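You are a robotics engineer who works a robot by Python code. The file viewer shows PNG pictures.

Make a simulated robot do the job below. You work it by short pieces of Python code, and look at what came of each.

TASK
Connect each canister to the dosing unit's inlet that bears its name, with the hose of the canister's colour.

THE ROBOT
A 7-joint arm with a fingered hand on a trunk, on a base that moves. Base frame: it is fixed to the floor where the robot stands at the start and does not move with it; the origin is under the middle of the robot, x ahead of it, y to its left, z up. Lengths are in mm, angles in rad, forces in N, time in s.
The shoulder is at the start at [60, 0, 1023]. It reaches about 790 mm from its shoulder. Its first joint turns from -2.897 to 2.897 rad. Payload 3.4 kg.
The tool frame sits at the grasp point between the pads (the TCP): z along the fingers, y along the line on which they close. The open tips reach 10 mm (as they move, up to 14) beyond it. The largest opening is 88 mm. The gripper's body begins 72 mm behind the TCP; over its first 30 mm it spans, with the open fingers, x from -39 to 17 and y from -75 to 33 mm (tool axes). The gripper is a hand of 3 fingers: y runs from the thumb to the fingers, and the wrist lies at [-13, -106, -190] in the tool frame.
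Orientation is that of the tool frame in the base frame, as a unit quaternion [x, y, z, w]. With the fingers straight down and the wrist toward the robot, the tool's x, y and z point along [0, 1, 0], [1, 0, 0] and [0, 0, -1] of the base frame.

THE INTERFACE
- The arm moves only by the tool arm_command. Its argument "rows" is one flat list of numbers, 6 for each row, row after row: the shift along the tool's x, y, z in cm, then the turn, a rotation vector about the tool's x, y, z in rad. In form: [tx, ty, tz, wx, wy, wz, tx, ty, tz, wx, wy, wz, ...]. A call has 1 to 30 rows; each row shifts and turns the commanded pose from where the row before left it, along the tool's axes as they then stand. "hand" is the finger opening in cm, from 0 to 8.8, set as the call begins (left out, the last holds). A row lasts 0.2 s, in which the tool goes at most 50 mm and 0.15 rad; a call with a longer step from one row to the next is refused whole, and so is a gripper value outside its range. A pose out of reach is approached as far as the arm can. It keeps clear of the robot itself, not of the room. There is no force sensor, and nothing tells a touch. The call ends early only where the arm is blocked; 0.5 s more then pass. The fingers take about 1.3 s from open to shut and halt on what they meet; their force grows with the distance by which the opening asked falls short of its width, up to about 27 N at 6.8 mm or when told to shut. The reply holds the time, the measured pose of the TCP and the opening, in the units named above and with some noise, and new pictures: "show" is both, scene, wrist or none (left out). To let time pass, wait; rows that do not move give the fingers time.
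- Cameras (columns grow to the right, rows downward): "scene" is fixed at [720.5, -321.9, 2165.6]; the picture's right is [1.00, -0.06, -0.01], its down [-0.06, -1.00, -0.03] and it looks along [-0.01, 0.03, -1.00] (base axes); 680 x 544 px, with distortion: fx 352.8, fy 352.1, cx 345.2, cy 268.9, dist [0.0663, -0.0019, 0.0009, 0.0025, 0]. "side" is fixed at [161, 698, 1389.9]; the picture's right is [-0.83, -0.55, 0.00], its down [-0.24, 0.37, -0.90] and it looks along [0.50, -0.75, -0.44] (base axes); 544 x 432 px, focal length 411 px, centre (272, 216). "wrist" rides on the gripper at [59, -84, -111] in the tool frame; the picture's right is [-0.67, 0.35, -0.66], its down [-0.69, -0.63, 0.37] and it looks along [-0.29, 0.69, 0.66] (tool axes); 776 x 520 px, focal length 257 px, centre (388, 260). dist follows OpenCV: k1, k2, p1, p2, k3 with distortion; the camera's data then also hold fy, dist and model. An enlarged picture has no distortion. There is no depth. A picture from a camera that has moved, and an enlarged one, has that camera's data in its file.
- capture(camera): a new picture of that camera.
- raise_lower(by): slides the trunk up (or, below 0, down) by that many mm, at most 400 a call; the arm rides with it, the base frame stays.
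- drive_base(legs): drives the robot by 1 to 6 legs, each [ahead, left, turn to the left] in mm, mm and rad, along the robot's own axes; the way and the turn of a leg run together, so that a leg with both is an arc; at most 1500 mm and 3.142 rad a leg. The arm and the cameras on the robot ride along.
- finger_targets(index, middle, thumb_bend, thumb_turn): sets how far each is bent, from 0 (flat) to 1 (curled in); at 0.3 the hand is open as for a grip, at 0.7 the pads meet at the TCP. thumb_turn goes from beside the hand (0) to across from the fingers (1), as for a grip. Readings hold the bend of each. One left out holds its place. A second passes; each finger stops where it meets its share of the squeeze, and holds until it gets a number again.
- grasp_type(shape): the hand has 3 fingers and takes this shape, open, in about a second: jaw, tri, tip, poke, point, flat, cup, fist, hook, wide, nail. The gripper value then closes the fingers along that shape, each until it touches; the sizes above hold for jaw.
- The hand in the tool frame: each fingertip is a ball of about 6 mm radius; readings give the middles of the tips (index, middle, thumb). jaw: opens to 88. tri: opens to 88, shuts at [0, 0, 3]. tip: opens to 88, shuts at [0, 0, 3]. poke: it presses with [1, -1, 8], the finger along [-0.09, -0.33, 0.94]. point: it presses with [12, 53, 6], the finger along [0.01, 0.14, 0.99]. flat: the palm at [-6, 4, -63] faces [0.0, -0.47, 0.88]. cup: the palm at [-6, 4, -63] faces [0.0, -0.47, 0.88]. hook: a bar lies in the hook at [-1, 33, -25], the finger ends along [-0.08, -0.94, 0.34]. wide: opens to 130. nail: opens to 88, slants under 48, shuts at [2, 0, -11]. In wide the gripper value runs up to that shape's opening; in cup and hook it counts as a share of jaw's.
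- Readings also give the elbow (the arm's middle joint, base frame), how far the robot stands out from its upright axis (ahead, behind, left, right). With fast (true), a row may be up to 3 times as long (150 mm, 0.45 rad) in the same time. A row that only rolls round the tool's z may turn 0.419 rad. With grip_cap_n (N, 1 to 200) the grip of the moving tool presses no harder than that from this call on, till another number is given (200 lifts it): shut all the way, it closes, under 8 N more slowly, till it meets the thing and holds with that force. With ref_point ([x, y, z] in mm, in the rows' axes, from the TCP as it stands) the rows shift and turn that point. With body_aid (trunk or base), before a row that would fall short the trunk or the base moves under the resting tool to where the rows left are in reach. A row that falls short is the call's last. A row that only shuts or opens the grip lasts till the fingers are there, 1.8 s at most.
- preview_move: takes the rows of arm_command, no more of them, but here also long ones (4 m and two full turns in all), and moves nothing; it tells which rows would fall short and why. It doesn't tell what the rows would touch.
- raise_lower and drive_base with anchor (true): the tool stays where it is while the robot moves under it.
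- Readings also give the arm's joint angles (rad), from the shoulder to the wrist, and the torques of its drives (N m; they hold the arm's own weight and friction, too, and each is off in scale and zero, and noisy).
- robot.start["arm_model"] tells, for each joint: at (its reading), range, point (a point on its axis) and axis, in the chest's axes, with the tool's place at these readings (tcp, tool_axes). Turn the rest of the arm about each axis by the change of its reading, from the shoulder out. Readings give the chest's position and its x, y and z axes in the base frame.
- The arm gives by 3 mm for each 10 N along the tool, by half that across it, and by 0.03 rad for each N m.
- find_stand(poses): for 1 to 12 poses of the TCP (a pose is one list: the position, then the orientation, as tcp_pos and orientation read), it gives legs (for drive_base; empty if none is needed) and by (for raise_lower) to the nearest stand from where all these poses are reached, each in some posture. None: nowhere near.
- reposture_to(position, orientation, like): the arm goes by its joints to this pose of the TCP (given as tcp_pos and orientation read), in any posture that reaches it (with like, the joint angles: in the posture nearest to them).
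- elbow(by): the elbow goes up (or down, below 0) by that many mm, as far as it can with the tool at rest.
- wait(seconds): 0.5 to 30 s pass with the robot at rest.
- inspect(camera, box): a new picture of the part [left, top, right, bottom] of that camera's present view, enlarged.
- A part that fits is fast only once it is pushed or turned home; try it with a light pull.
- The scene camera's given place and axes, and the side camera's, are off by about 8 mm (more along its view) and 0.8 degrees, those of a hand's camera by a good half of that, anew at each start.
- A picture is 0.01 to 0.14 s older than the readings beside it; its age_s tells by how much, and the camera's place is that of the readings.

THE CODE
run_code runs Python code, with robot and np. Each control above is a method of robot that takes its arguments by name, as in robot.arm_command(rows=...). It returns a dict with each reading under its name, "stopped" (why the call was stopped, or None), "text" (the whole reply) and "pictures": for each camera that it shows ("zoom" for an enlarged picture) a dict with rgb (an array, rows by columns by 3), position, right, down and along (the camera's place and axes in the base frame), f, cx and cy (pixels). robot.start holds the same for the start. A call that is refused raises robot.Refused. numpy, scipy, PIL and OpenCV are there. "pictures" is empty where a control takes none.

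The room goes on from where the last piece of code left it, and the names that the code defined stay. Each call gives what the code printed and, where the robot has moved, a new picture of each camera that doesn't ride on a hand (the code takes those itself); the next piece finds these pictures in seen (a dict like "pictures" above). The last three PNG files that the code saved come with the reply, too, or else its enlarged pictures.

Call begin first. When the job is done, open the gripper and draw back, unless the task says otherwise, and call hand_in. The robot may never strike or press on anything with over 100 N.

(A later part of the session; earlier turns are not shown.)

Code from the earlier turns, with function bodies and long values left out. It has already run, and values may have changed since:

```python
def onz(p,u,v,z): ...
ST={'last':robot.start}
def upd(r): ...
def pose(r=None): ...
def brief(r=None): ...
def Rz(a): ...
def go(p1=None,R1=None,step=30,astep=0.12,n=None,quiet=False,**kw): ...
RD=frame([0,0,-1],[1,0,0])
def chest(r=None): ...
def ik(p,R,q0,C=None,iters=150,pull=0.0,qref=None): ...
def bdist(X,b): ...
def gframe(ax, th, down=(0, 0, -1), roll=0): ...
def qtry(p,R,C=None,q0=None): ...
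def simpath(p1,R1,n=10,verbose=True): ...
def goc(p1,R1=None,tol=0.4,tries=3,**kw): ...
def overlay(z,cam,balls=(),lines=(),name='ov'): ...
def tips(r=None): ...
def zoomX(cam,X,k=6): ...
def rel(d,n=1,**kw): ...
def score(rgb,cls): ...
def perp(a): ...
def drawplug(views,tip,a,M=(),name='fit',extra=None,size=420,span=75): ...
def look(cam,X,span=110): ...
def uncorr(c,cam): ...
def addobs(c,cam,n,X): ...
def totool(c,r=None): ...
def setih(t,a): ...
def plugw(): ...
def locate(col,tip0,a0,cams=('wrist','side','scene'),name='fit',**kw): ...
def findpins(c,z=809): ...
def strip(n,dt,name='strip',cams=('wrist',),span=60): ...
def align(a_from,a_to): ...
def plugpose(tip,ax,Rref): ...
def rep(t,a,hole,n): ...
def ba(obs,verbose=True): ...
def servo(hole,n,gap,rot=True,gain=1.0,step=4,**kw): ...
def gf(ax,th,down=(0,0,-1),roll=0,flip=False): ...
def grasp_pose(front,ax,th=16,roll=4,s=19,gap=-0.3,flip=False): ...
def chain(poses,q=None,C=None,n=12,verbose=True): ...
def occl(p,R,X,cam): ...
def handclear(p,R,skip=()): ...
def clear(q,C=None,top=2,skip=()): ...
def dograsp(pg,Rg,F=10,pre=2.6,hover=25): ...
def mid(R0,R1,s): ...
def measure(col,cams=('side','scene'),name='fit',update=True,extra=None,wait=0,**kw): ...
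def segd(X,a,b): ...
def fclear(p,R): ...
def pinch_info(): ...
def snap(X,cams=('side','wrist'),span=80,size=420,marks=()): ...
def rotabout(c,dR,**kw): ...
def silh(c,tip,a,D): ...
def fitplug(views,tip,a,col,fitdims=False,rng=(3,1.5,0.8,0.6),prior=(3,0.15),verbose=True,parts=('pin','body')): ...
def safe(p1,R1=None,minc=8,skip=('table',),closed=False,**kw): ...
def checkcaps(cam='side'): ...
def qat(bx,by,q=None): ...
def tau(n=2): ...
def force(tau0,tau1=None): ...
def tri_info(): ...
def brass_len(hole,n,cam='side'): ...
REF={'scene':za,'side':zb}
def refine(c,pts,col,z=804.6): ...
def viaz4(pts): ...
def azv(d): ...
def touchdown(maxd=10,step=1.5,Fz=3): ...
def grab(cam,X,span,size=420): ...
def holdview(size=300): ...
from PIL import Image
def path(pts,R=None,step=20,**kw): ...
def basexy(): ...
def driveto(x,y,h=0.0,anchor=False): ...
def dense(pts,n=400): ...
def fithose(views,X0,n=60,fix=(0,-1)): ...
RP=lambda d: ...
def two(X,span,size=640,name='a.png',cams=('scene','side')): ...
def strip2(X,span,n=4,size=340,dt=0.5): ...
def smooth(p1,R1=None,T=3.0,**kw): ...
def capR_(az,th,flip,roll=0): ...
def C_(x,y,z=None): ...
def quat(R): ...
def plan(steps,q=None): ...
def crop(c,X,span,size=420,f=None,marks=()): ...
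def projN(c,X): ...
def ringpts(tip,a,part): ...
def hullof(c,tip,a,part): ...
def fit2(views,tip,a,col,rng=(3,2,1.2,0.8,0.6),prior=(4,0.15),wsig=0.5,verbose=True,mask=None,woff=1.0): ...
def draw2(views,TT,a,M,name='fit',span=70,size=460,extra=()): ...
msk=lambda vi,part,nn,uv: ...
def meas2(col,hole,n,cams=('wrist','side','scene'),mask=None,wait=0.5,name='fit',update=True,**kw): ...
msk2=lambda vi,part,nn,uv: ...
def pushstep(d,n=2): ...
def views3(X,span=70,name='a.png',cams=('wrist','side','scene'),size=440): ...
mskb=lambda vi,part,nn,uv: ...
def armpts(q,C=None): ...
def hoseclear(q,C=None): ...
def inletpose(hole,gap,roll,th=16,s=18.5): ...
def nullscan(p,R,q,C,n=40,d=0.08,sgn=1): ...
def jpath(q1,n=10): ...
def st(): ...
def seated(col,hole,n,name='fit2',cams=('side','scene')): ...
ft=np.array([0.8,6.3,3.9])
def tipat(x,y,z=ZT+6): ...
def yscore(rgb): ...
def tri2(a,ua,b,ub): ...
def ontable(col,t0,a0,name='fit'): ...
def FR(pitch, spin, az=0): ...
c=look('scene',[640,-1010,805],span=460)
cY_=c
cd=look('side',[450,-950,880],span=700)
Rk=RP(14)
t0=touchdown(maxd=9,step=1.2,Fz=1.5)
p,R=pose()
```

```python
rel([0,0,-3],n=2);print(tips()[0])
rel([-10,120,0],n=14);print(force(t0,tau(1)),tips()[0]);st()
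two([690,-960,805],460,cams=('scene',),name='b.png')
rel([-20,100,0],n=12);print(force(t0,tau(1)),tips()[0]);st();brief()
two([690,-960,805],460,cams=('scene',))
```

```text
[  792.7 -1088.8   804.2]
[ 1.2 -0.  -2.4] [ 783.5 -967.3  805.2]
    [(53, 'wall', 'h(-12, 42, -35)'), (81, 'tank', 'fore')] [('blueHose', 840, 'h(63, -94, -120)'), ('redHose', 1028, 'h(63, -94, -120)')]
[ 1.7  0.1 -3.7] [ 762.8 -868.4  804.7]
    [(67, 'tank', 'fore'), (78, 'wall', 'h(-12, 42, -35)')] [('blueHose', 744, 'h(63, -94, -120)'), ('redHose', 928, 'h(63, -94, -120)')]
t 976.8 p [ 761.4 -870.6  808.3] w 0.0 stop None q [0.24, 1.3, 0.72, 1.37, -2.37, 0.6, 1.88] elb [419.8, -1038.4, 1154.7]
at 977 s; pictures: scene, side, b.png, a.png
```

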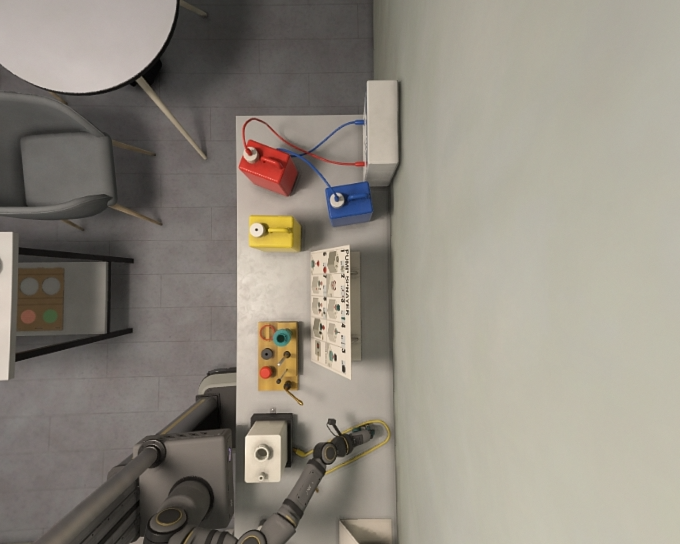

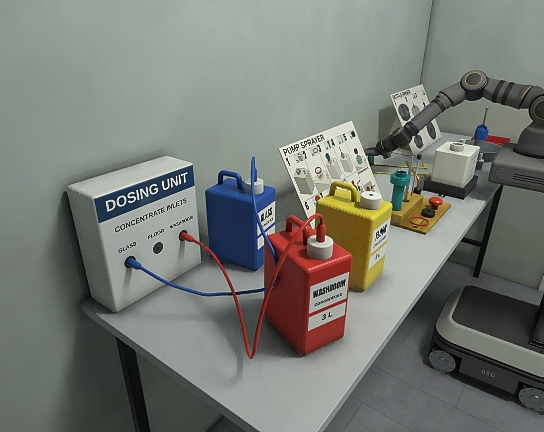

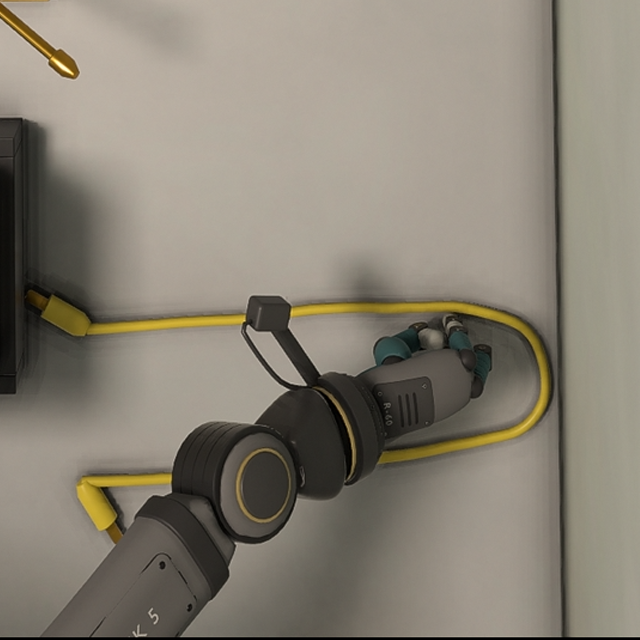

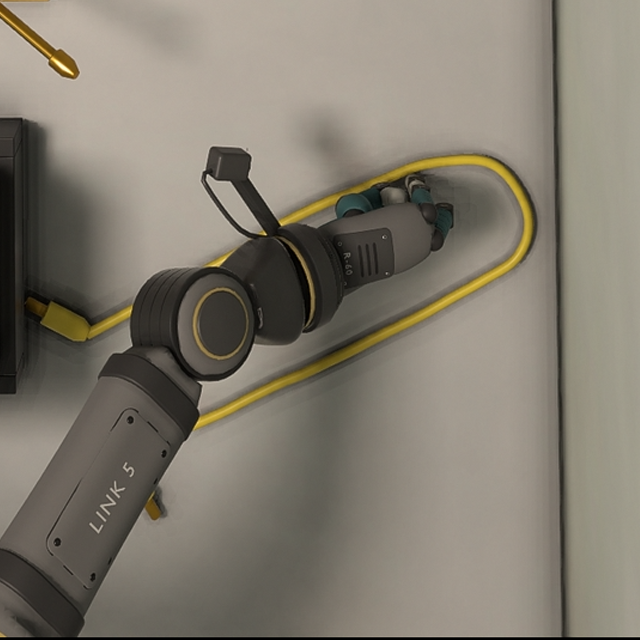

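```python
p,R=pose()
def minclear(p1,R1,n=8):
    p0,R0=pose();q=np.array(ST['last']['joint angles']);w=[]
    for s in np.linspace(0,1,n+1)[1:]:
        q,ok=ik(p0+(np.array(p1)-p0)*s,mid(R0,R1,s),q);w.append((ok,clear(q,skip=('table',))[0]))
    return w
w=minclear(p+[-42,85,0],R);print(w)
if min(x[1][0] for x in w)>20:
    rel([-42,85,0.5],n=11);print(force(t0,tau(1)),tips()[0]);st()
    rel([0,-12,25],n=3)
    safe([690,-900,1100],RP(5),step=20);st()
c=look('scene',[660,-900,805],span=460);Image.fromarray(c['rgb']).save('cs.png');cY_=c
```

```text
[(True, (63, 'tank', 'fore')), (True, (60, 'tank', 'fore')), (True, (56, 'tank', 'fore')), (True, (46, 'wand', 'h(63, -94, -120)')), (True, (38, 'wand', 'h(63, -94, -120)')), (True, (30, 'wand', 'h(63, -94, -120)')), (True, (23, 'wand', 'h(63, -94, -120)')), (True, (19, 'wand', 'h(63, -94, -120)'))]
at 977 s; pictures: cs.png
```

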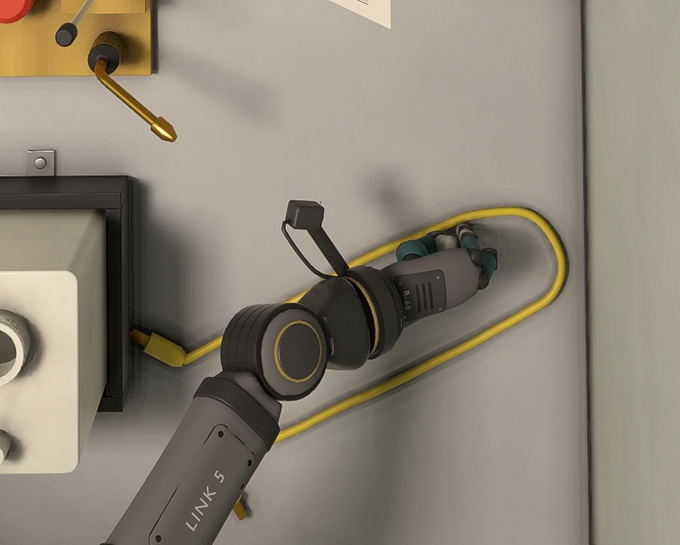

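```python
p,R=pose();tp=p+R@ft;R1=Rz(25)@R;p1=tp+[-40,85,0.5]-R1@ft
w=minclear(p1,R1);print(w)
if min(x[1][0] for x in w)>30 and all(x[0] for x in w):
    go(p1,R1,step=8,astep=0.05);print(tips()[0]);st()
    rel([0,-12,25],n=3)
    safe([690,-900,1100],RP(5),step=20);st()
c=look('scene',[660,-900,805],span=460);Image.fromarray(c['rgb']).save('cs.png');cY_=c
```

```text
[(True, (64, 'tank', 'fore')), (True, (63, 'tank', 'fore')), (True, (61, 'tank', 'fore')), (True, (55, 'wand', 'h(63, -94, -120)')), (True, (48, 'wand', 'h(63, -94, -120)')), (True, (41, 'wand', 'h(63, -94, -120)')), (True, (35, 'wand', 'h(63, -94, -120)')), (True, (29, 'wand', 'h(63, -94, -120)'))]
at 977 s; pictures: cs.png
```

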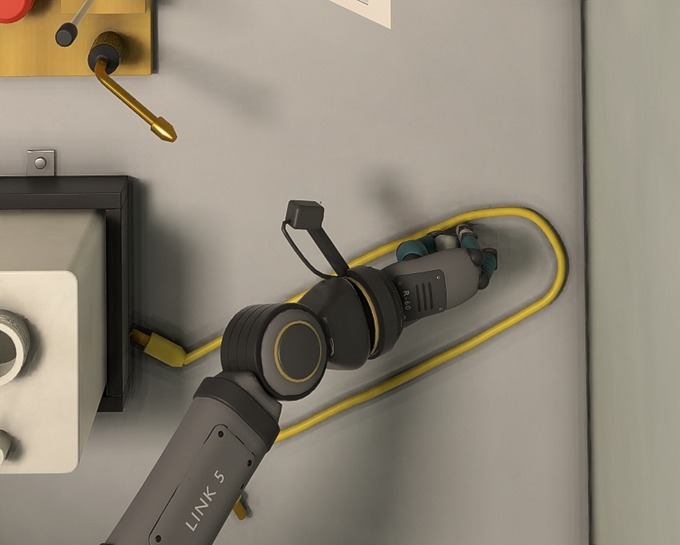

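```python
p,R=pose();tp=p+R@ft;R1=Rz(25)@RP(4);p1=tp+[-36,82,0.5]-R1@ft
w=minclear(p1,R1);print(w)
assert min(x[1][0] for x in w)>30 and all(x[0] for x in w)
go(p1,R1,step=8,astep=0.05);print(tips()[0]);st()
rel([0,-12,25],n=3)
safe([690,-900,1100],RP(5),step=20);st()
c=look('scene',[660,-900,805],span=460);Image.fromarray(c['rgb']).save('cs.png');cY_=c
```

```text
[(True, (68, 'tank', 'fore')), (True, (71, 'tank', 'fore')), (True, (68, 'wand', 'h(63, -94, -120)')), (True, (63, 'wand', 'h(63, -94, -120)')), (True, (57, 'wand', 'h(63, -94, -120)')), (True, (52, 'wand', 'h(63, -94, -120)')), (True, (47, 'wand', 'h(63, -94, -120)')), (True, (43, 'wand', 'h(63, -94, -120)'))]
t 979.5 p [ 727.9 -789.8  808.6] w 0.0 stop None q [0.08, 1.22, 0.6, 1.29, -1.62, 0.24, 1.05] elb [417.3, -999.9, 1179.1]
   err [ 1.1  1.5 -1.4] [-0.18, -0.19, -0.16]
[ 727.7 -787.5  804.8]
    [(43, 'wand', 'h(63, -94, -120)'), (87, 'tank', 'fore')] [('blueHose', 714, 'h(63, -94, -120)'), ('redHose', 889, 'h(63, -94, -120)')]
t 984.0 p [ 688.6 -903.2 1100.2] w 0.0 stop None q [0.57, 0.45, 0.99, 1.61, -0.9, 0.68, 0.78] elb [289.2, -1046.1, 1338.5]
   err [-1.4 -3.2  0.2] [0.25, 0.06, -0.07]
   worst (62, 'wand', 'h(63, -94, -120)', 0.09)
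    [(142, 'wall', 'h(-12, 42, -35)'), (164, 'tank', 'upper')] [('blueHose', 782, 'h(63, -94, -120)'), ('redHose', 949, 'h(63, -94, -120)')]
at 984 s; pictures: scene, side, cs.png
```

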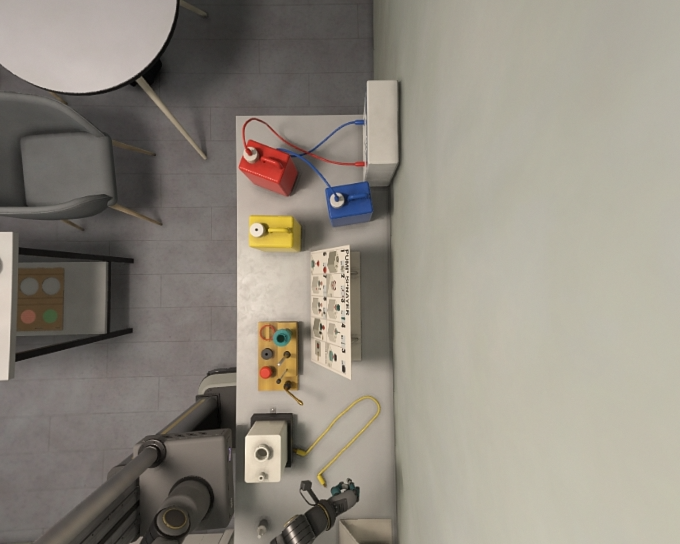

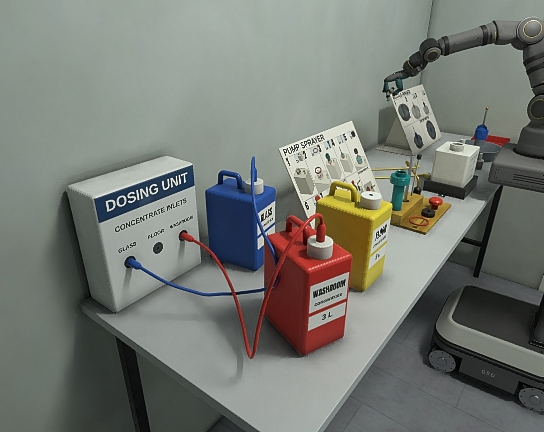

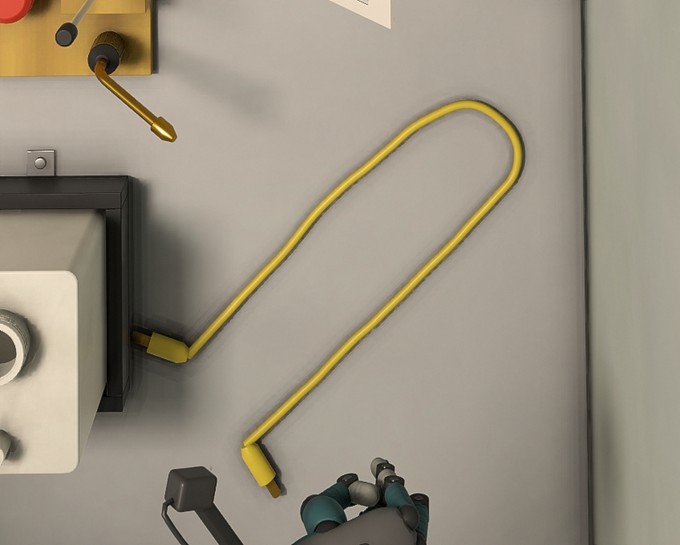

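```python
pts=[(190,356),(235,303),(280,258),(320,210),(365,170),(410,130),(440,112),(468,104),(497,116),(517,145),(515,177),(490,203),(450,247),(405,292),(360,335),(315,380),(280,412),(248,441)]
W,L=refine(cY_,pts,'Y');i=np.searchsorted(L,L[-1]/2);Mid=W[i];T_=W[i+8]-W[i-8];T_/=np.linalg.norm(T_);azp=np.degrees(np.arctan2(T_[0],-T_[1]));print(L[-1],Mid,T_,azp)
upd(robot.grasp_type(shape='nail'));upd(robot.arm_command(rows=[0]*6,hand=2.0));print(ST['last']['fingertips'])
Rn=Rz(azp)@RD
def nailat(xy,z): 
    p=np.r_[xy,0]-Rn@np.array([2.7,-1,0]);p[2]=z;return p
plan([('b',118,-880),(nailat(Mid,1000),Rn),(nailat(Mid,830),Rn),(nailat(Mid,795),Rn)])
```

```text
716.1916703080511 [ 808.2 -783.4] [ 0.6 -0.8] 33.63826258781929
[[2.2, 12.5, -10.6], [-6.7, -3.2, -41.5], [2.2, -13.6, -11.7]]
base (118, -880) [1.05, 0.42, 1.17, 1.73, -0.68, 0.56, 0.39] fail 0 maxj4 1.73 [(142, 'wall', 'h(-12, 42, -35)'), (156, 'tank', 'upper')]
[0.33, 1.22, 1.12, 0.78, -0.83, 0.9, -0.31] fail 0 minj6 0.57 maxstep 0.16 worst (28, 'wall', 'h(-12, 42, -35)', 1.0) end [(28, 'wall', 'h(-12, 42, -35)'), (121, 'neck', 'upper')]
[0.3, 1.53, 1.03, 0.75, -0.89, 0.63, -0.37] fail 0 minj6 0.63 maxstep 0.04 worst (28, 'wall', 'h(-12, 42, -35)', 0.08) end [(28, 'wall', 'h(-12, 42, -35)'), (34, 'table', 'h(0, -32, -15)')]
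[0.26, 1.63, 1.04, 0.64, -0.89, 0.61, -0.44] fail 0 minj6 0.61 maxstep 0.01 worst (0, 'table', 'h(0, -32, -15)', 1.0) end [(0, 'table', 'h(0, -32, -15)'), (22, 'neck', 'elbow')]
at 987 s; pictures: scene, side
```

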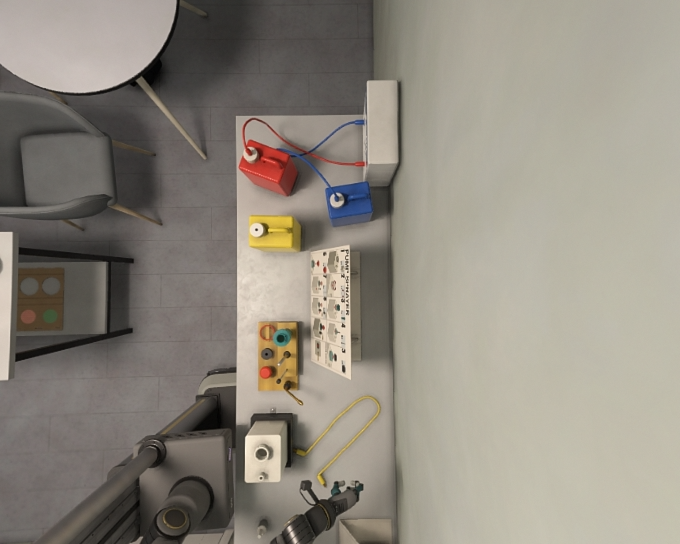

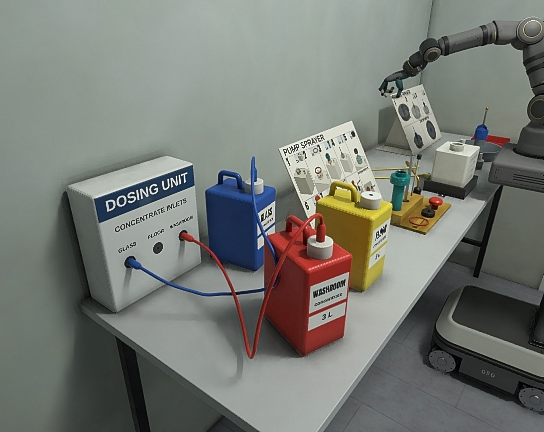

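```python
for b in [(130,-850),(172,-655)]:
    C=C_(*b);q,ok=ik(nailat(Mid,795),Rn,np.array([-0.2,1.1,0,1.0,0.3,0.4,-0.9]),C);print(b,ok,q.round(2).tolist(),clear(q,C,4,skip=('table',)))
plan([('b',105,-655),('b',172,-655),(nailat(Mid,1000),Rn),(nailat(Mid,830),Rn),(nailat(Mid,795),Rn)])
```

```text
(130, -850) True [0.1, 1.36, 0.2, 0.83, 0.43, 0.49, -1.03] [(28, 'wall', 'h(-12, 42, -35)'), (82, 'neck', 'upper'), (104, 'tank', 'upper'), (126, 'wand', 'h(63, -94, -120)')]
(172, -655) True [0.54, 1.36, 0.34, 0.86, 0.39, 0.66, -1.38] [(28, 'wall', 'h(-12, 42, -35)'), (90, 'tall', 'upper'), (92, 'neck', 'elbow'), (107, 'tank', 'fore')]
base (105, -655) [1.23, 0.87, 1.2, 1.22, -0.64, 0.81, -0.23] fail 0 maxj4 1.66 [(142, 'wall', 'h(-12, 42, -35)'), (196, 'tank', 'upper')]
base (172, -655) [1.58, 0.76, 1.36, 1.55, -0.56, 0.72, -0.26] fail 0 maxj4 1.55 [(142, 'wall', 'h(-12, 42, -35)'), (166, 'tank', 'upper')]
[0.88, 1.22, 1.24, 0.96, -0.69, 0.99, -0.71] fail 0 minj6 0.73 maxstep 0.09 worst (28, 'wall', 'h(-12, 42, -35)', 1.0) end [(28, 'wall', 'h(-12, 42, -35)'), (132, 'card', 'h(10, 42, -35)')]
[0.84, 1.52, 1.13, 0.94, -0.76, 0.74, -0.84] fail 0 minj6 0.74 maxstep 0.03 worst (28, 'wall', 'h(-12, 42, -35)', 0.08) end [(28, 'wall', 'h(-12, 42, -35)'), (34, 'table', 'h(0, -32, -15)')]
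[0.81, 1.61, 1.12, 0.86, -0.77, 0.72, -0.9] fail 0 minj6 0.72 maxstep 0.01 worst (0, 'table', 'h(10, 32, -15)', 1.0) end [(0, 'table', 'h(10, 32, -15)'), (27, 'neck', 'elbow')]
at 987 s; pictures: none, as the robot has not moved
```

```python
safe([640,-950,1230],RP(5),step=25)
driveto(108,-850);driveto(126,-850)
H=np.array([720,-830,1130.])
q,ok=ik(nailat(Mid,795),Rn,np.array([0.0,1.36,0.05,0.83,0.6,0.5,-1.1]))
qH=chain([(nailat(Mid,950),Rn),(H,Rn)],q)
jpath(qH,5)
r=upd(robot.reposture_to(position=[float(x) for x in H],orientation=quat(Rn),like=[float(x) for x in qH]));brief()
safe(nailat(Mid,950),Rn,step=20);st()
safe(nailat(Mid,840),Rn,step=15);st()
upd(robot.wait(seconds=0.5))
cw=look('wrist',np.r_[Mid,804.6],span=130)
im=crop(cw,np.r_[Mid,804.6],120,size=600,marks=[np.r_[w,804.6] for w in W[i-60:i+61:10]]);Image.fromarray(im).save('a.png')
```

```text
t 989.3 p [ 641.8 -950.6 1230. ] w 19.4 stop None q [1.11, 0.22, 1.4, 1.49, -0.45, 0.91, 0.35] elb [222.3, -1038.6, 1363.9]
   err [ 1.8 -0.6  0. ] [0.25, 0.06, -0.07]
   worst (152, 'wall', 'h(-12, 42, -35)', 0.17)
[4.652077721866905, 149.31462812755385, 0.003] -> [ 107.4 -859.6    0. ] None
t 991.0 p [ 646.7 -799.8 1230.3] w 19.4 stop None q [1.11, 0.22, 1.4, 1.49, -0.45, 0.91, 0.35] elb [227.4, -892.4, 1365.4]
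[18.60959069840077, 9.581395203100422, -0.001] -> [ 127.8 -841.6    0. ] None
t 992.1 p [ 665.4 -791.4 1230.9] w 19.4 stop None q [1.11, 0.22, 1.4, 1.49, -0.45, 0.91, 0.35] elb [245.9, -880.4, 1366.3]
[0.02, 1.02, -0.02, 0.91, 0.57, 0.73, -0.94] fail 0 minj6 0.55 maxstep 0.04 worst (12, 'table', 'h(0, -32, -15)', 0.08) end [(28, 'wall', 'h(-12, 42, -35)'), (132, 'card', 'h(10, 42, -35)')]
[0.09, 0.45, -0.06, 1.27, 0.53, 0.97, -0.92] fail 0 minj6 0.74 maxstep 0.07 worst (36, 'wall', 'h(-12, 42, -35)', 0.08) end [(116, 'wall', 'h(-12, 42, -35)'), (154, 'tank', 'upper')]
0.0 [ 666. -792. 1230.] [(154, 'tank', 'upper')] 718
0.2 [ 672. -805. 1204.] [(154, 'tank', 'upper')] 737
0.4 [ 681. -814. 1178.] [(151, 'wall', 'h(-12, 42, -35)')] 747
0.6 [ 691. -821. 1155.] [(140, 'wall', 'h(-12, 42, -35)')] 747
0.8 [ 704. -826. 1137.] [(128, 'wall', 'h(-12, 42, -35)')] 745
1.0 [ 720. -830. 1130.] [(116, 'wall', 'h(-12, 42, -35)')] 743
t 995.3 p [ 718.6 -830.1 1129.6] w 19.4 stop None q [0.12, 0.45, -0.01, 1.27, 0.51, 0.97, -0.92] elb [327.4, -859.3, 1333.8]
t 997.9 p [ 811.8 -784.2  950.3] w 19.4 stop None q [0.04, 1.03, 0.03, 0.9, 0.5, 0.74, -0.92] elb [423.8, -849.4, 1220.6]
   err [1.3 0.9 0.3] [-0.1, 0.05, 0.16]
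   worst (28, 'wall', 'h(-12, 42, -35)', 1.0)
    [(27, 'wall', 'h(-12, 42, -35)'), (132, 'card', 'h(10, 42, -35)')] [('blueHose', 702, 'h(63, -94, -120)'), ('redHose', 903, 'elbow')]
t 999.9 p [ 810.5 -787.   839.3] w 19.4 stop None q [0.07, 1.26, 0.1, 0.85, 0.53, 0.56, -1.03] elb [444.8, -856.3, 1160.7]
   err [-0.  -1.9 -0.7] [-0.1, 0.05, -0.36]
   worst (27, 'wall', 'h(-12, 42, -35)', 0.17)
    [(27, 'wall', 'h(-12, 42, -35)'), (102, 'neck', 'upper')] [('blueHose', 710, 'h(63, -94, -120)'), ('redHose', 903, 'elbow')]
at 1000 s; pictures: scene, side, a.png
```

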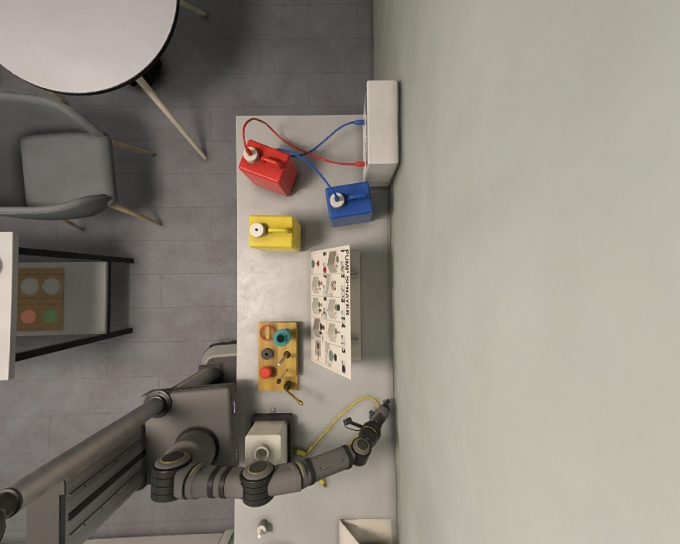

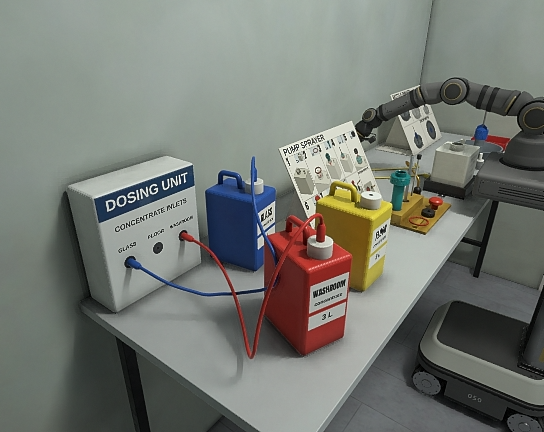

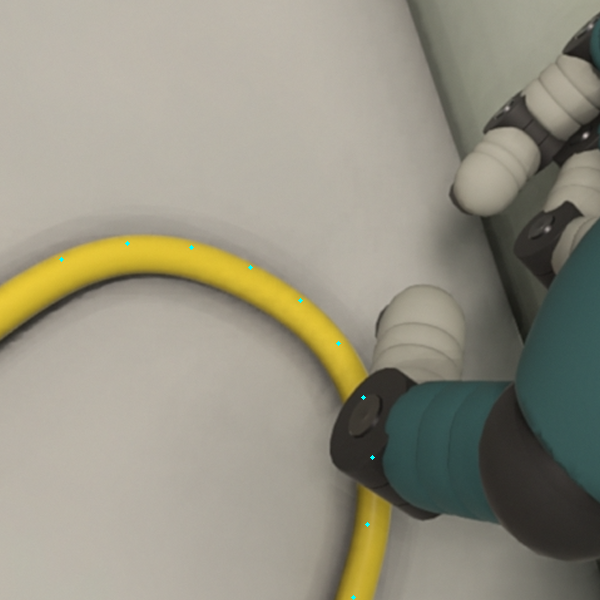

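```python
upd(robot.arm_command(rows=[0]*6,hand=2.4))
M2=Mid-1.5*Rn[:2,1]
goc(nailat(M2,812),Rn,step=8,tol=0.8,tries=1)
Image.fromarray(snap(np.r_[M2,805],cams=('wrist',),span=80,marks=[np.r_[M2,804.6]])).save('b.png')
go(nailat(M2,800),Rn,step=4);st()
t0=touchdown(maxd=10,step=1.5,Fz=3)
Image.fromarray(np.hstack([snap(np.r_[M2,805],cams=(c,),span=80,marks=tips()) for c in ('wrist','scene')])).save('a.png')
```

```text
t 1002.7 p [ 808.7 -785.8  813. ] w 23.3 stop None q [0.08, 1.33, 0.13, 0.81, 0.53, 0.55, -1.07] elb [447.6, -857.4, 1138.5]
   err [-0.6  0.1  1. ] [0.36, 0.19, 0.16] [(17, 'table', 'h(-10, 32, -15)'), (30, 'wall', 'h(-12, 42, -35)')]
t 1003.8 p [ 809.2 -785.6  801.3] w 23.3 stop None q [0.07, 1.37, 0.12, 0.77, 0.53, 0.54, -1.05] elb [447.1, -856.0, 1133.3]
   err [-0.1  0.3  1.3] [-0.25, 0.26, -0.36]
    [(29, 'wall', 'h(-12, 42, -35)'), (82, 'neck', 'upper')] [('blueHose', 715, 'h(63, -94, -120)'), ('redHose', 900, 'elbow')]
touch [ 810.  -785.6  797. ] [-1.   0.  -3.9] [807.9, 837.5, 809.1]
at 1010 s; pictures: scene, side, b.png, a.png
```

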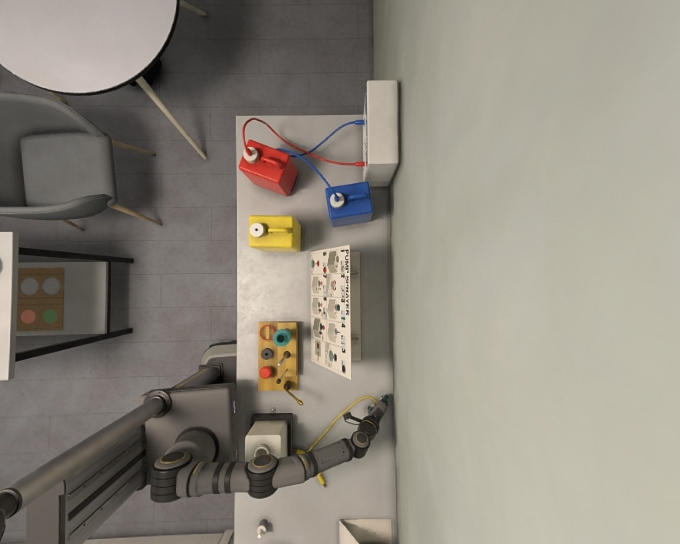

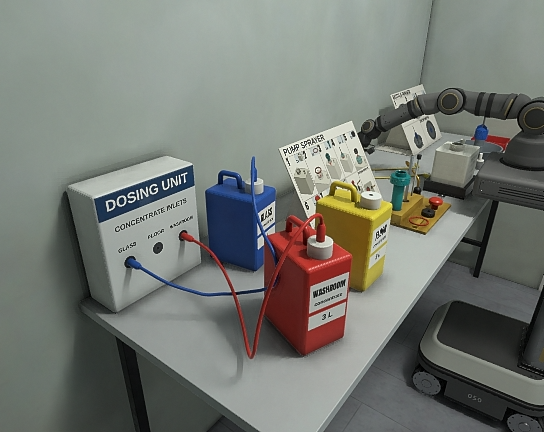

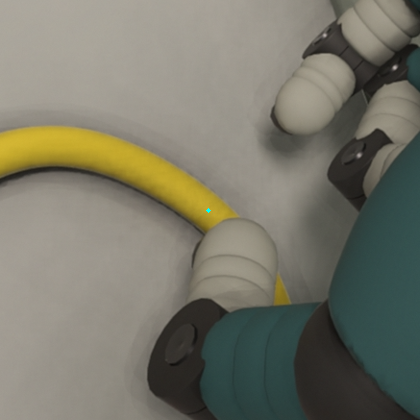

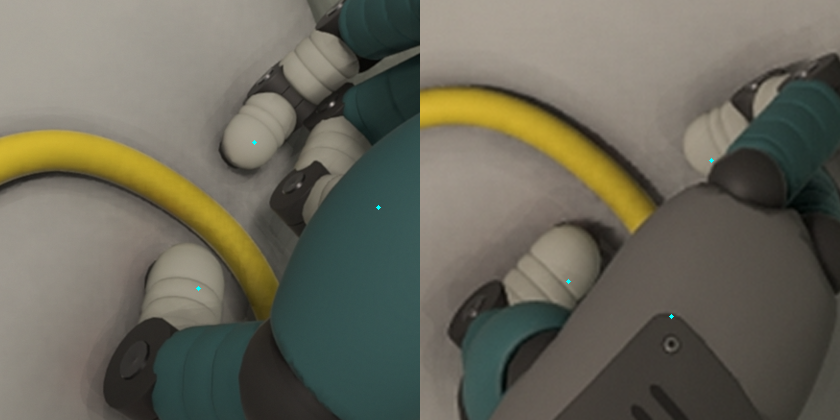

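```python
print(pose())
print(Rn)
```

```text
<lambda> (d)
(array([ 810. , -785.6,  797. ]), array([[-0.5,  0.8, -0. ],
       [ 0.8,  0.5, -0. ],
       [-0. , -0. , -1. ]]))
[[-0.6  0.8  0. ]
 [ 0.8  0.6  0. ]
 [ 0.   0.  -1. ]]
at 1010 s; pictures: none, as the robot has not moved
```

```python
r=upd(robot.arm_command(rows=[0.0]*6*6,hand=0.0,grip_cap_n=5));brief();print(r['fingertips'],r['width'])
r=upd(robot.arm_command(rows=[0.0]*6*3,grip_cap_n=7));print(r['fingertips'],r['width'])
rel([0,0,24],n=3);brief();print(ST['last']['fingertips'])
p,R=pose()
Image.fromarray(np.hstack([grab('wrist',p+[0,0,-10],90,560),grab('scene',p+[-100,-100,0],600,560)])).save('a.png')
```

```text
t 1011.8 p [ 810.2 -785.9  796.9] w 2.4 stop None q [0.07, 1.39, 0.12, 0.75, 0.53, 0.54, -1.06] elb [451.4, -854.0, 1124.4]
[[2.5, 5.3, -10.0], [-7.0, -2.8, -45.8], [2.2, -9.7, -10.5]] 2.4
[[3.7, 5.9, -10.4], [-7.4, -2.4, -49.6], [2.2, -9.7, -10.5]] 2.0
t 1013.8 p [ 809.  -785.1  816. ] w 0.3 stop None q [0.05, 1.32, 0.07, 0.82, 0.59, 0.55, -1.08] elb [447.2, -852.2, 1144.6]
[[3.9, 4.9, -9.8], [-7.4, -2.4, -49.6], [2.2, -9.7, -10.5]]
at 1014 s; pictures: scene, side, a.png
```

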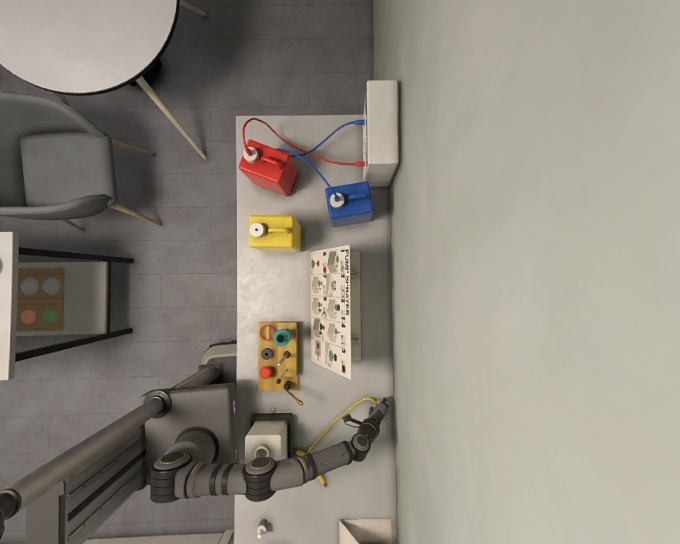

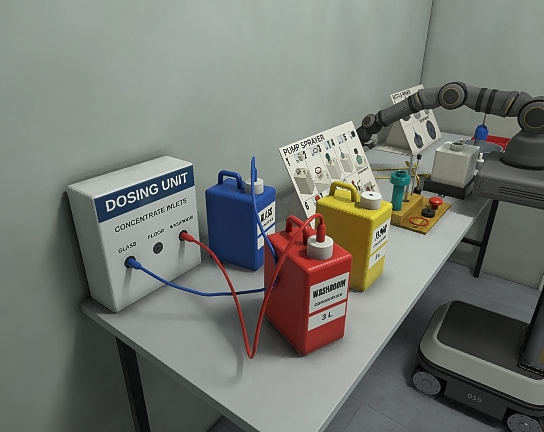

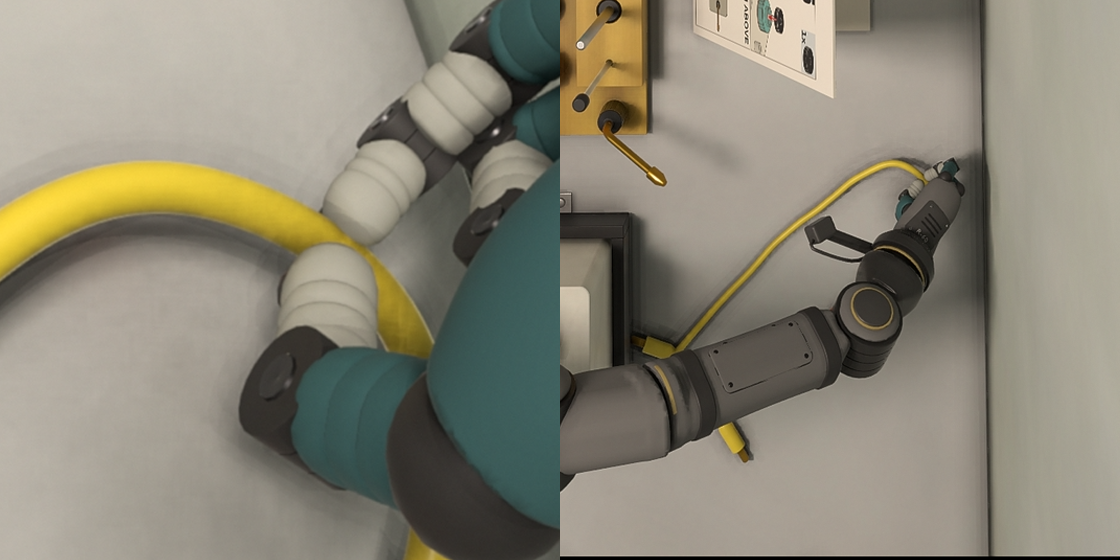

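```python
rel([0,0,16],n=2);brief();print(ST['last']['fingertips'])
p,R=pose()
Image.fromarray(np.hstack([grab('wrist',p+[0,0,-10],120,560),grab('scene',p+[-30,-30,0],240,560)])).save('a.png')
```

```text
t 1014.6 p [ 809.4 -785.3  832.6] w 0.3 stop None q [0.05, 1.28, 0.06, 0.85, 0.59, 0.56, -1.06] elb [449.7, -850.2, 1159.0]
[[3.9, 4.9, -9.8], [-7.4, -2.4, -49.6], [2.2, -9.7, -10.5]]
at 1015 s; pictures: scene, side, a.png
```

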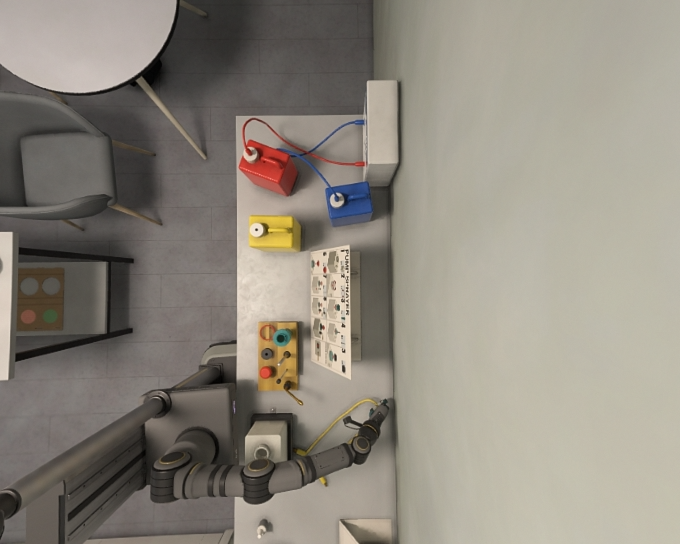

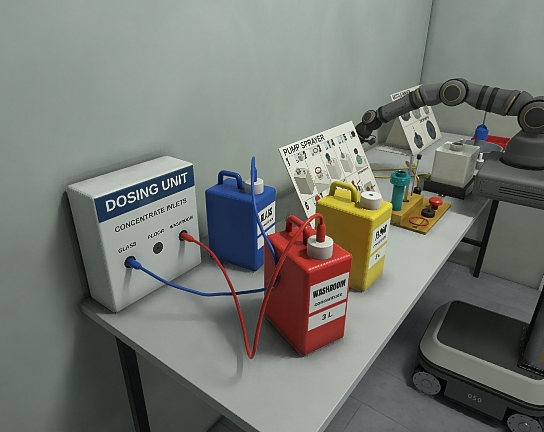

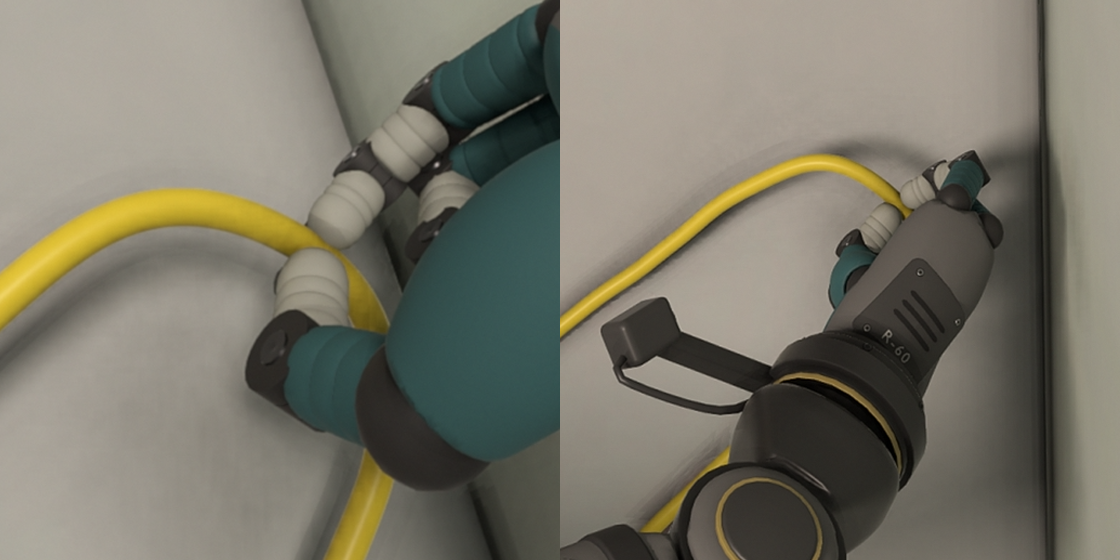

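```python
print(chest(),basexy())
print(Rz(33.6)@RD, Rz(33.6)@RP(20))
q=plan([((760,-820,1000),Rz(33.6)@RD),((680,-880,1260),Rz(33.6)@RP(15))])
```

```text
(array([ 128. , -840.6, 1114.3]), array([[ 1., -0.,  0.],
       [ 0.,  1.,  0.],
       [-0., -0.,  1.]])) [ 127.8 -841.6    0. ]
[[-0.6  0.8  0. ]
 [ 0.8  0.6  0. ]
 [ 0.   0.  -1. ]] [[-0.6  0.8  0.3]
 [ 0.8  0.5  0.2]
 [ 0.   0.3 -0.9]]
[0.13, 0.71, 0.05, 1.29, 0.58, 0.7, -1.05] fail 0 minj6 0.56 maxstep 0.07 worst (32, 'wall', 'h(-12, 42, -35)', 0.08) end [(77, 'wall', 'h(-12, 42, -35)'), (154, 'card', 'h(10, 42, -35)')]
[0.4, 0.21, 0.06, 1.3, 0.76, 1.12, -1.08] fail 0 minj6 0.72 maxstep 0.06 worst (84, 'wall', 'h(-12, 42, -35)', 0.08) end [(155, 'tank', 'upper'), (161, 'wall', 'h(-12, 42, -35)')]
at 1015 s; pictures: none, as the robot has not moved
```

```python
path([((790,-798,900),Rn),((760,-820,1000),Rn)],step=15)
print(ST['last']['fingertips'])
p,R=pose()
Image.fromarray(np.hstack([grab('wrist',p+[0,0,-10],120,560),grab('scene',np.array([640,-930,850]),520,560)])).save('a.png')
```

```text
t 1017.6 p [ 758.5 -820.4 1000.9] w 0.3 stop None q [0.14, 0.71, 0.07, 1.3, 0.55, 0.69, -1.04] elb [379.5, -865.8, 1290.0]
   err [-1.5 -0.4  0.9]
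[[3.9, 4.9, -9.8], [-7.4, -2.4, -49.6], [2.2, -9.7, -10.5]]
at 1018 s; pictures: scene, side, a.png
```

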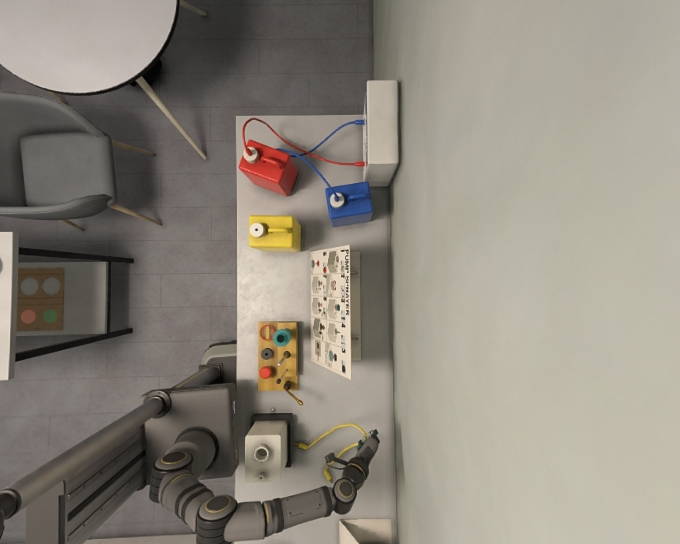

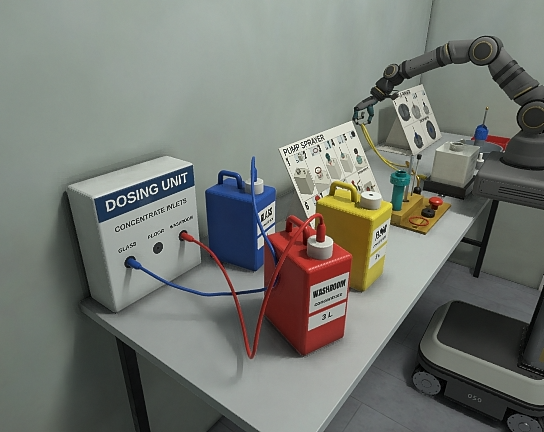

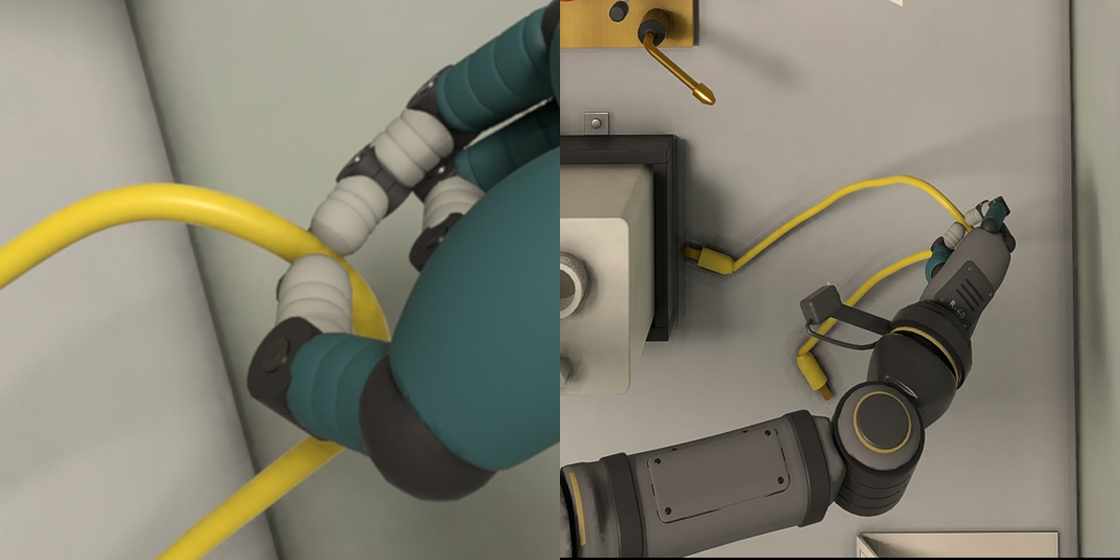

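```python
path([((720,-850,1130),Rn),((690,-875,1215),Rn)],step=12)
print(ST['last']['fingertips'])
p,R=pose()
Image.fromarray(np.hstack([grab('wrist',p+[0,0,-10],120,420),grab('scene',np.array([640,-930,900]),520,420),grab('side',p+[0,0,-200],600,420)])).save('a.png')
```

```text
t 1022.2 p [ 690.2 -874.9 1214.3] w 0.1 stop None q [0.25, 0.38, 0.02, 1.1, 0.48, 1.23, -0.89] elb [313.6, -874.6, 1344.5]
   err [ 0.2  0.1 -0.7]
[[3.9, 4.9, -9.8], [-7.4, -2.4, -49.6], [2.2, -9.7, -10.5]]
at 1023 s; pictures: scene, side, a.png
```

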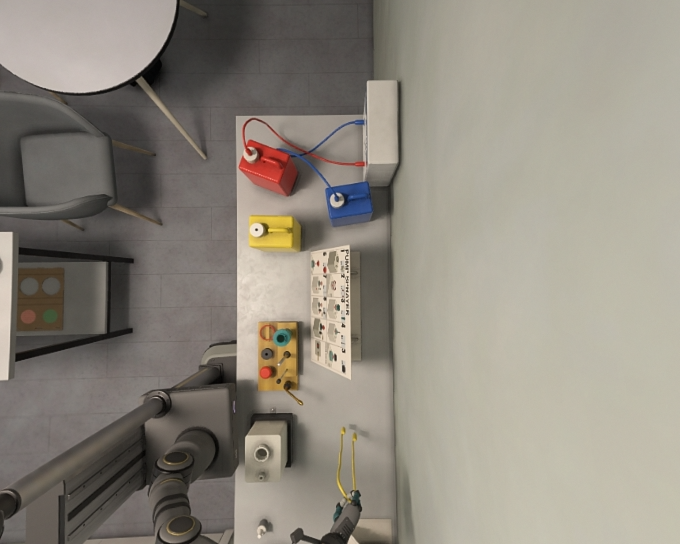

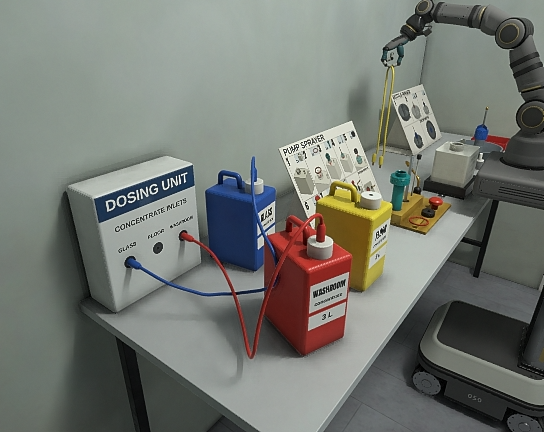

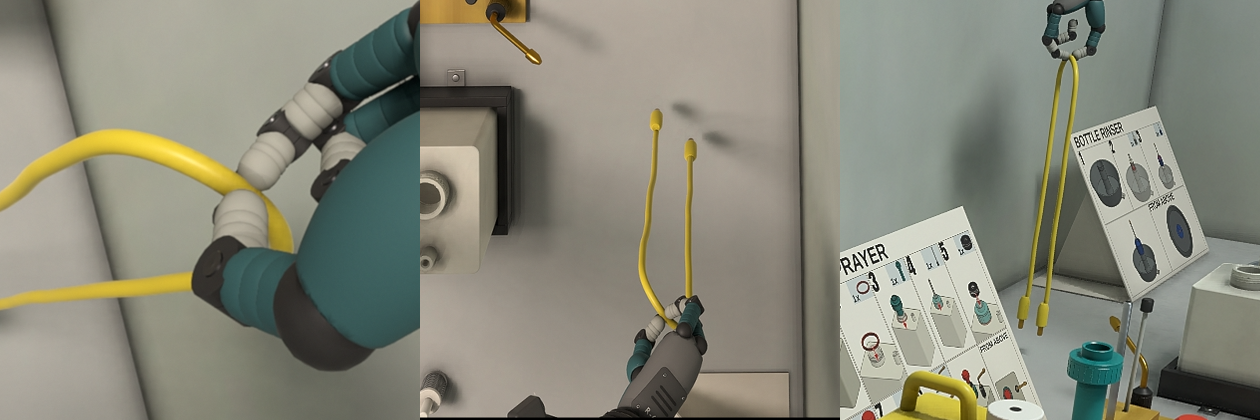

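```python
R90=Rz(90)@RD
print(robot.start['arm_model'][5] if isinstance(robot.start['arm_model'],list) else robot.start['arm_model'])
for tgt in [((560,-900,1440),Rz(60)@RD),((560,-900,1440),Rz(60)@RP(15)),((500,-900,1440),Rz(90)@RD),((500,-900,1440),Rz(90)@RP(15))]:
    print(tgt[0]);plan([((650,-880,1400),Rn),tgt])
```

```text
{'at': [0.58469, -0.0761, -0.63233, 1.40412, 0.55554, 1.55334, -1.16082], 'range': [[-2.86234, 2.86234], [-1.46608, 2.05949], [-2.56563, 2.56563], [0.03491, 2.56563], [-2.86234, 2.86234], [-2.00713, 2.00713], [-3.00197, 3.00197]], 'point': [[60.7, -0.1, -153.2], [60.8, -0.1, 0.3], [55.9, 3.1, 78.2], [56.3, -21.3, 262.0], [85.0, -105.7, 317.8], [154.5, -299.4, 365.4], [196.6, -299.4, 309.5]], 'axis': [[-0.0008, 0.0001, -1.0], [0.5519, 0.8339, -0.0003], [-0.0626, 0.0418, 0.9972], [0.9366, 0.3475, 0.0443], [0.3294, -0.9168, 0.2256], [0.733, 0.399, 0.5509], [0.6008, 0.0001, -0.7994]], 'slides': [False, False, False, False, False, False, False], 'tcp': [260.2, -286.7, 175.5], 'tool_axes': [[-0.0004, 1.0, -0.0002], [1.0, 0.0004, -0.0013], [-0.0013, -0.0002, -1.0]]}
(560, -900, 1440)
[-0.06, 0.61, -1.43, 0.45, 1.62, 1.99, -0.76] fail 5 minj6 1.28 maxstep 1.08 worst (144, 'wall', 'h(-12, 42, -35)', 0.08) end [(155, 'tank', 'upper'), (177, 'neck', 'upper')]
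[0.49, 0.57, -1.17, 0.13, 2.09, 1.99, -0.85] fail 12 minj6 1.99 maxstep 0.22 worst (155, 'tank', 'upper', 0.08) end [(155, 'tank', 'upper'), (177, 'neck', 'upper')]
(560, -900, 1440)
[-0.06, 0.61, -1.43, 0.45, 1.62, 1.99, -0.76] fail 5 minj6 1.28 maxstep 1.08 worst (144, 'wall', 'h(-12, 42, -35)', 0.08) end [(155, 'tank', 'upper'), (177, 'neck', 'upper')]
[0.53, 0.61, -1.12, 0.15, 2.23, 1.99, -0.82] fail 11 minj6 1.99 maxstep 0.23 worst (155, 'tank', 'upper', 0.08) end [(155, 'tank', 'upper'), (177, 'neck', 'upper')]
(500, -900, 1440)
[-0.06, 0.61, -1.43, 0.45, 1.62, 1.99, -0.76] fail 5 minj6 1.28 maxstep 1.08 worst (144, 'wall', 'h(-12, 42, -35)', 0.08) end [(155, 'tank', 'upper'), (177, 'neck', 'upper')]
[0.7, 0.58, -1.14, 0.14, 2.62, 1.97, -0.92] fail 12 minj6 1.97 maxstep 0.35 worst (155, 'tank', 'upper', 0.08) end [(155, 'tank', 'upper'), (177, 'neck', 'upper')]
(500, -900, 1440)
[-0.06, 0.61, -1.43, 0.45, 1.62, 1.99, -0.76] fail 5 minj6 1.28 maxstep 1.08 worst (144, 'wall', 'h(-12, 42, -35)', 0.08) end [(155, 'tank', 'upper'), (177, 'neck', 'upper')]
[0.69, 0.67, -1.13, 0.14, 2.82, 1.96, -0.8] fail 12 minj6 1.96 maxstep 0.36 worst (155, 'tank', 'upper', 0.08) end [(155, 'tank', 'upper'), (177, 'neck', 'upper')]
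at 1023 s; pictures: none, as the robot has not moved
```

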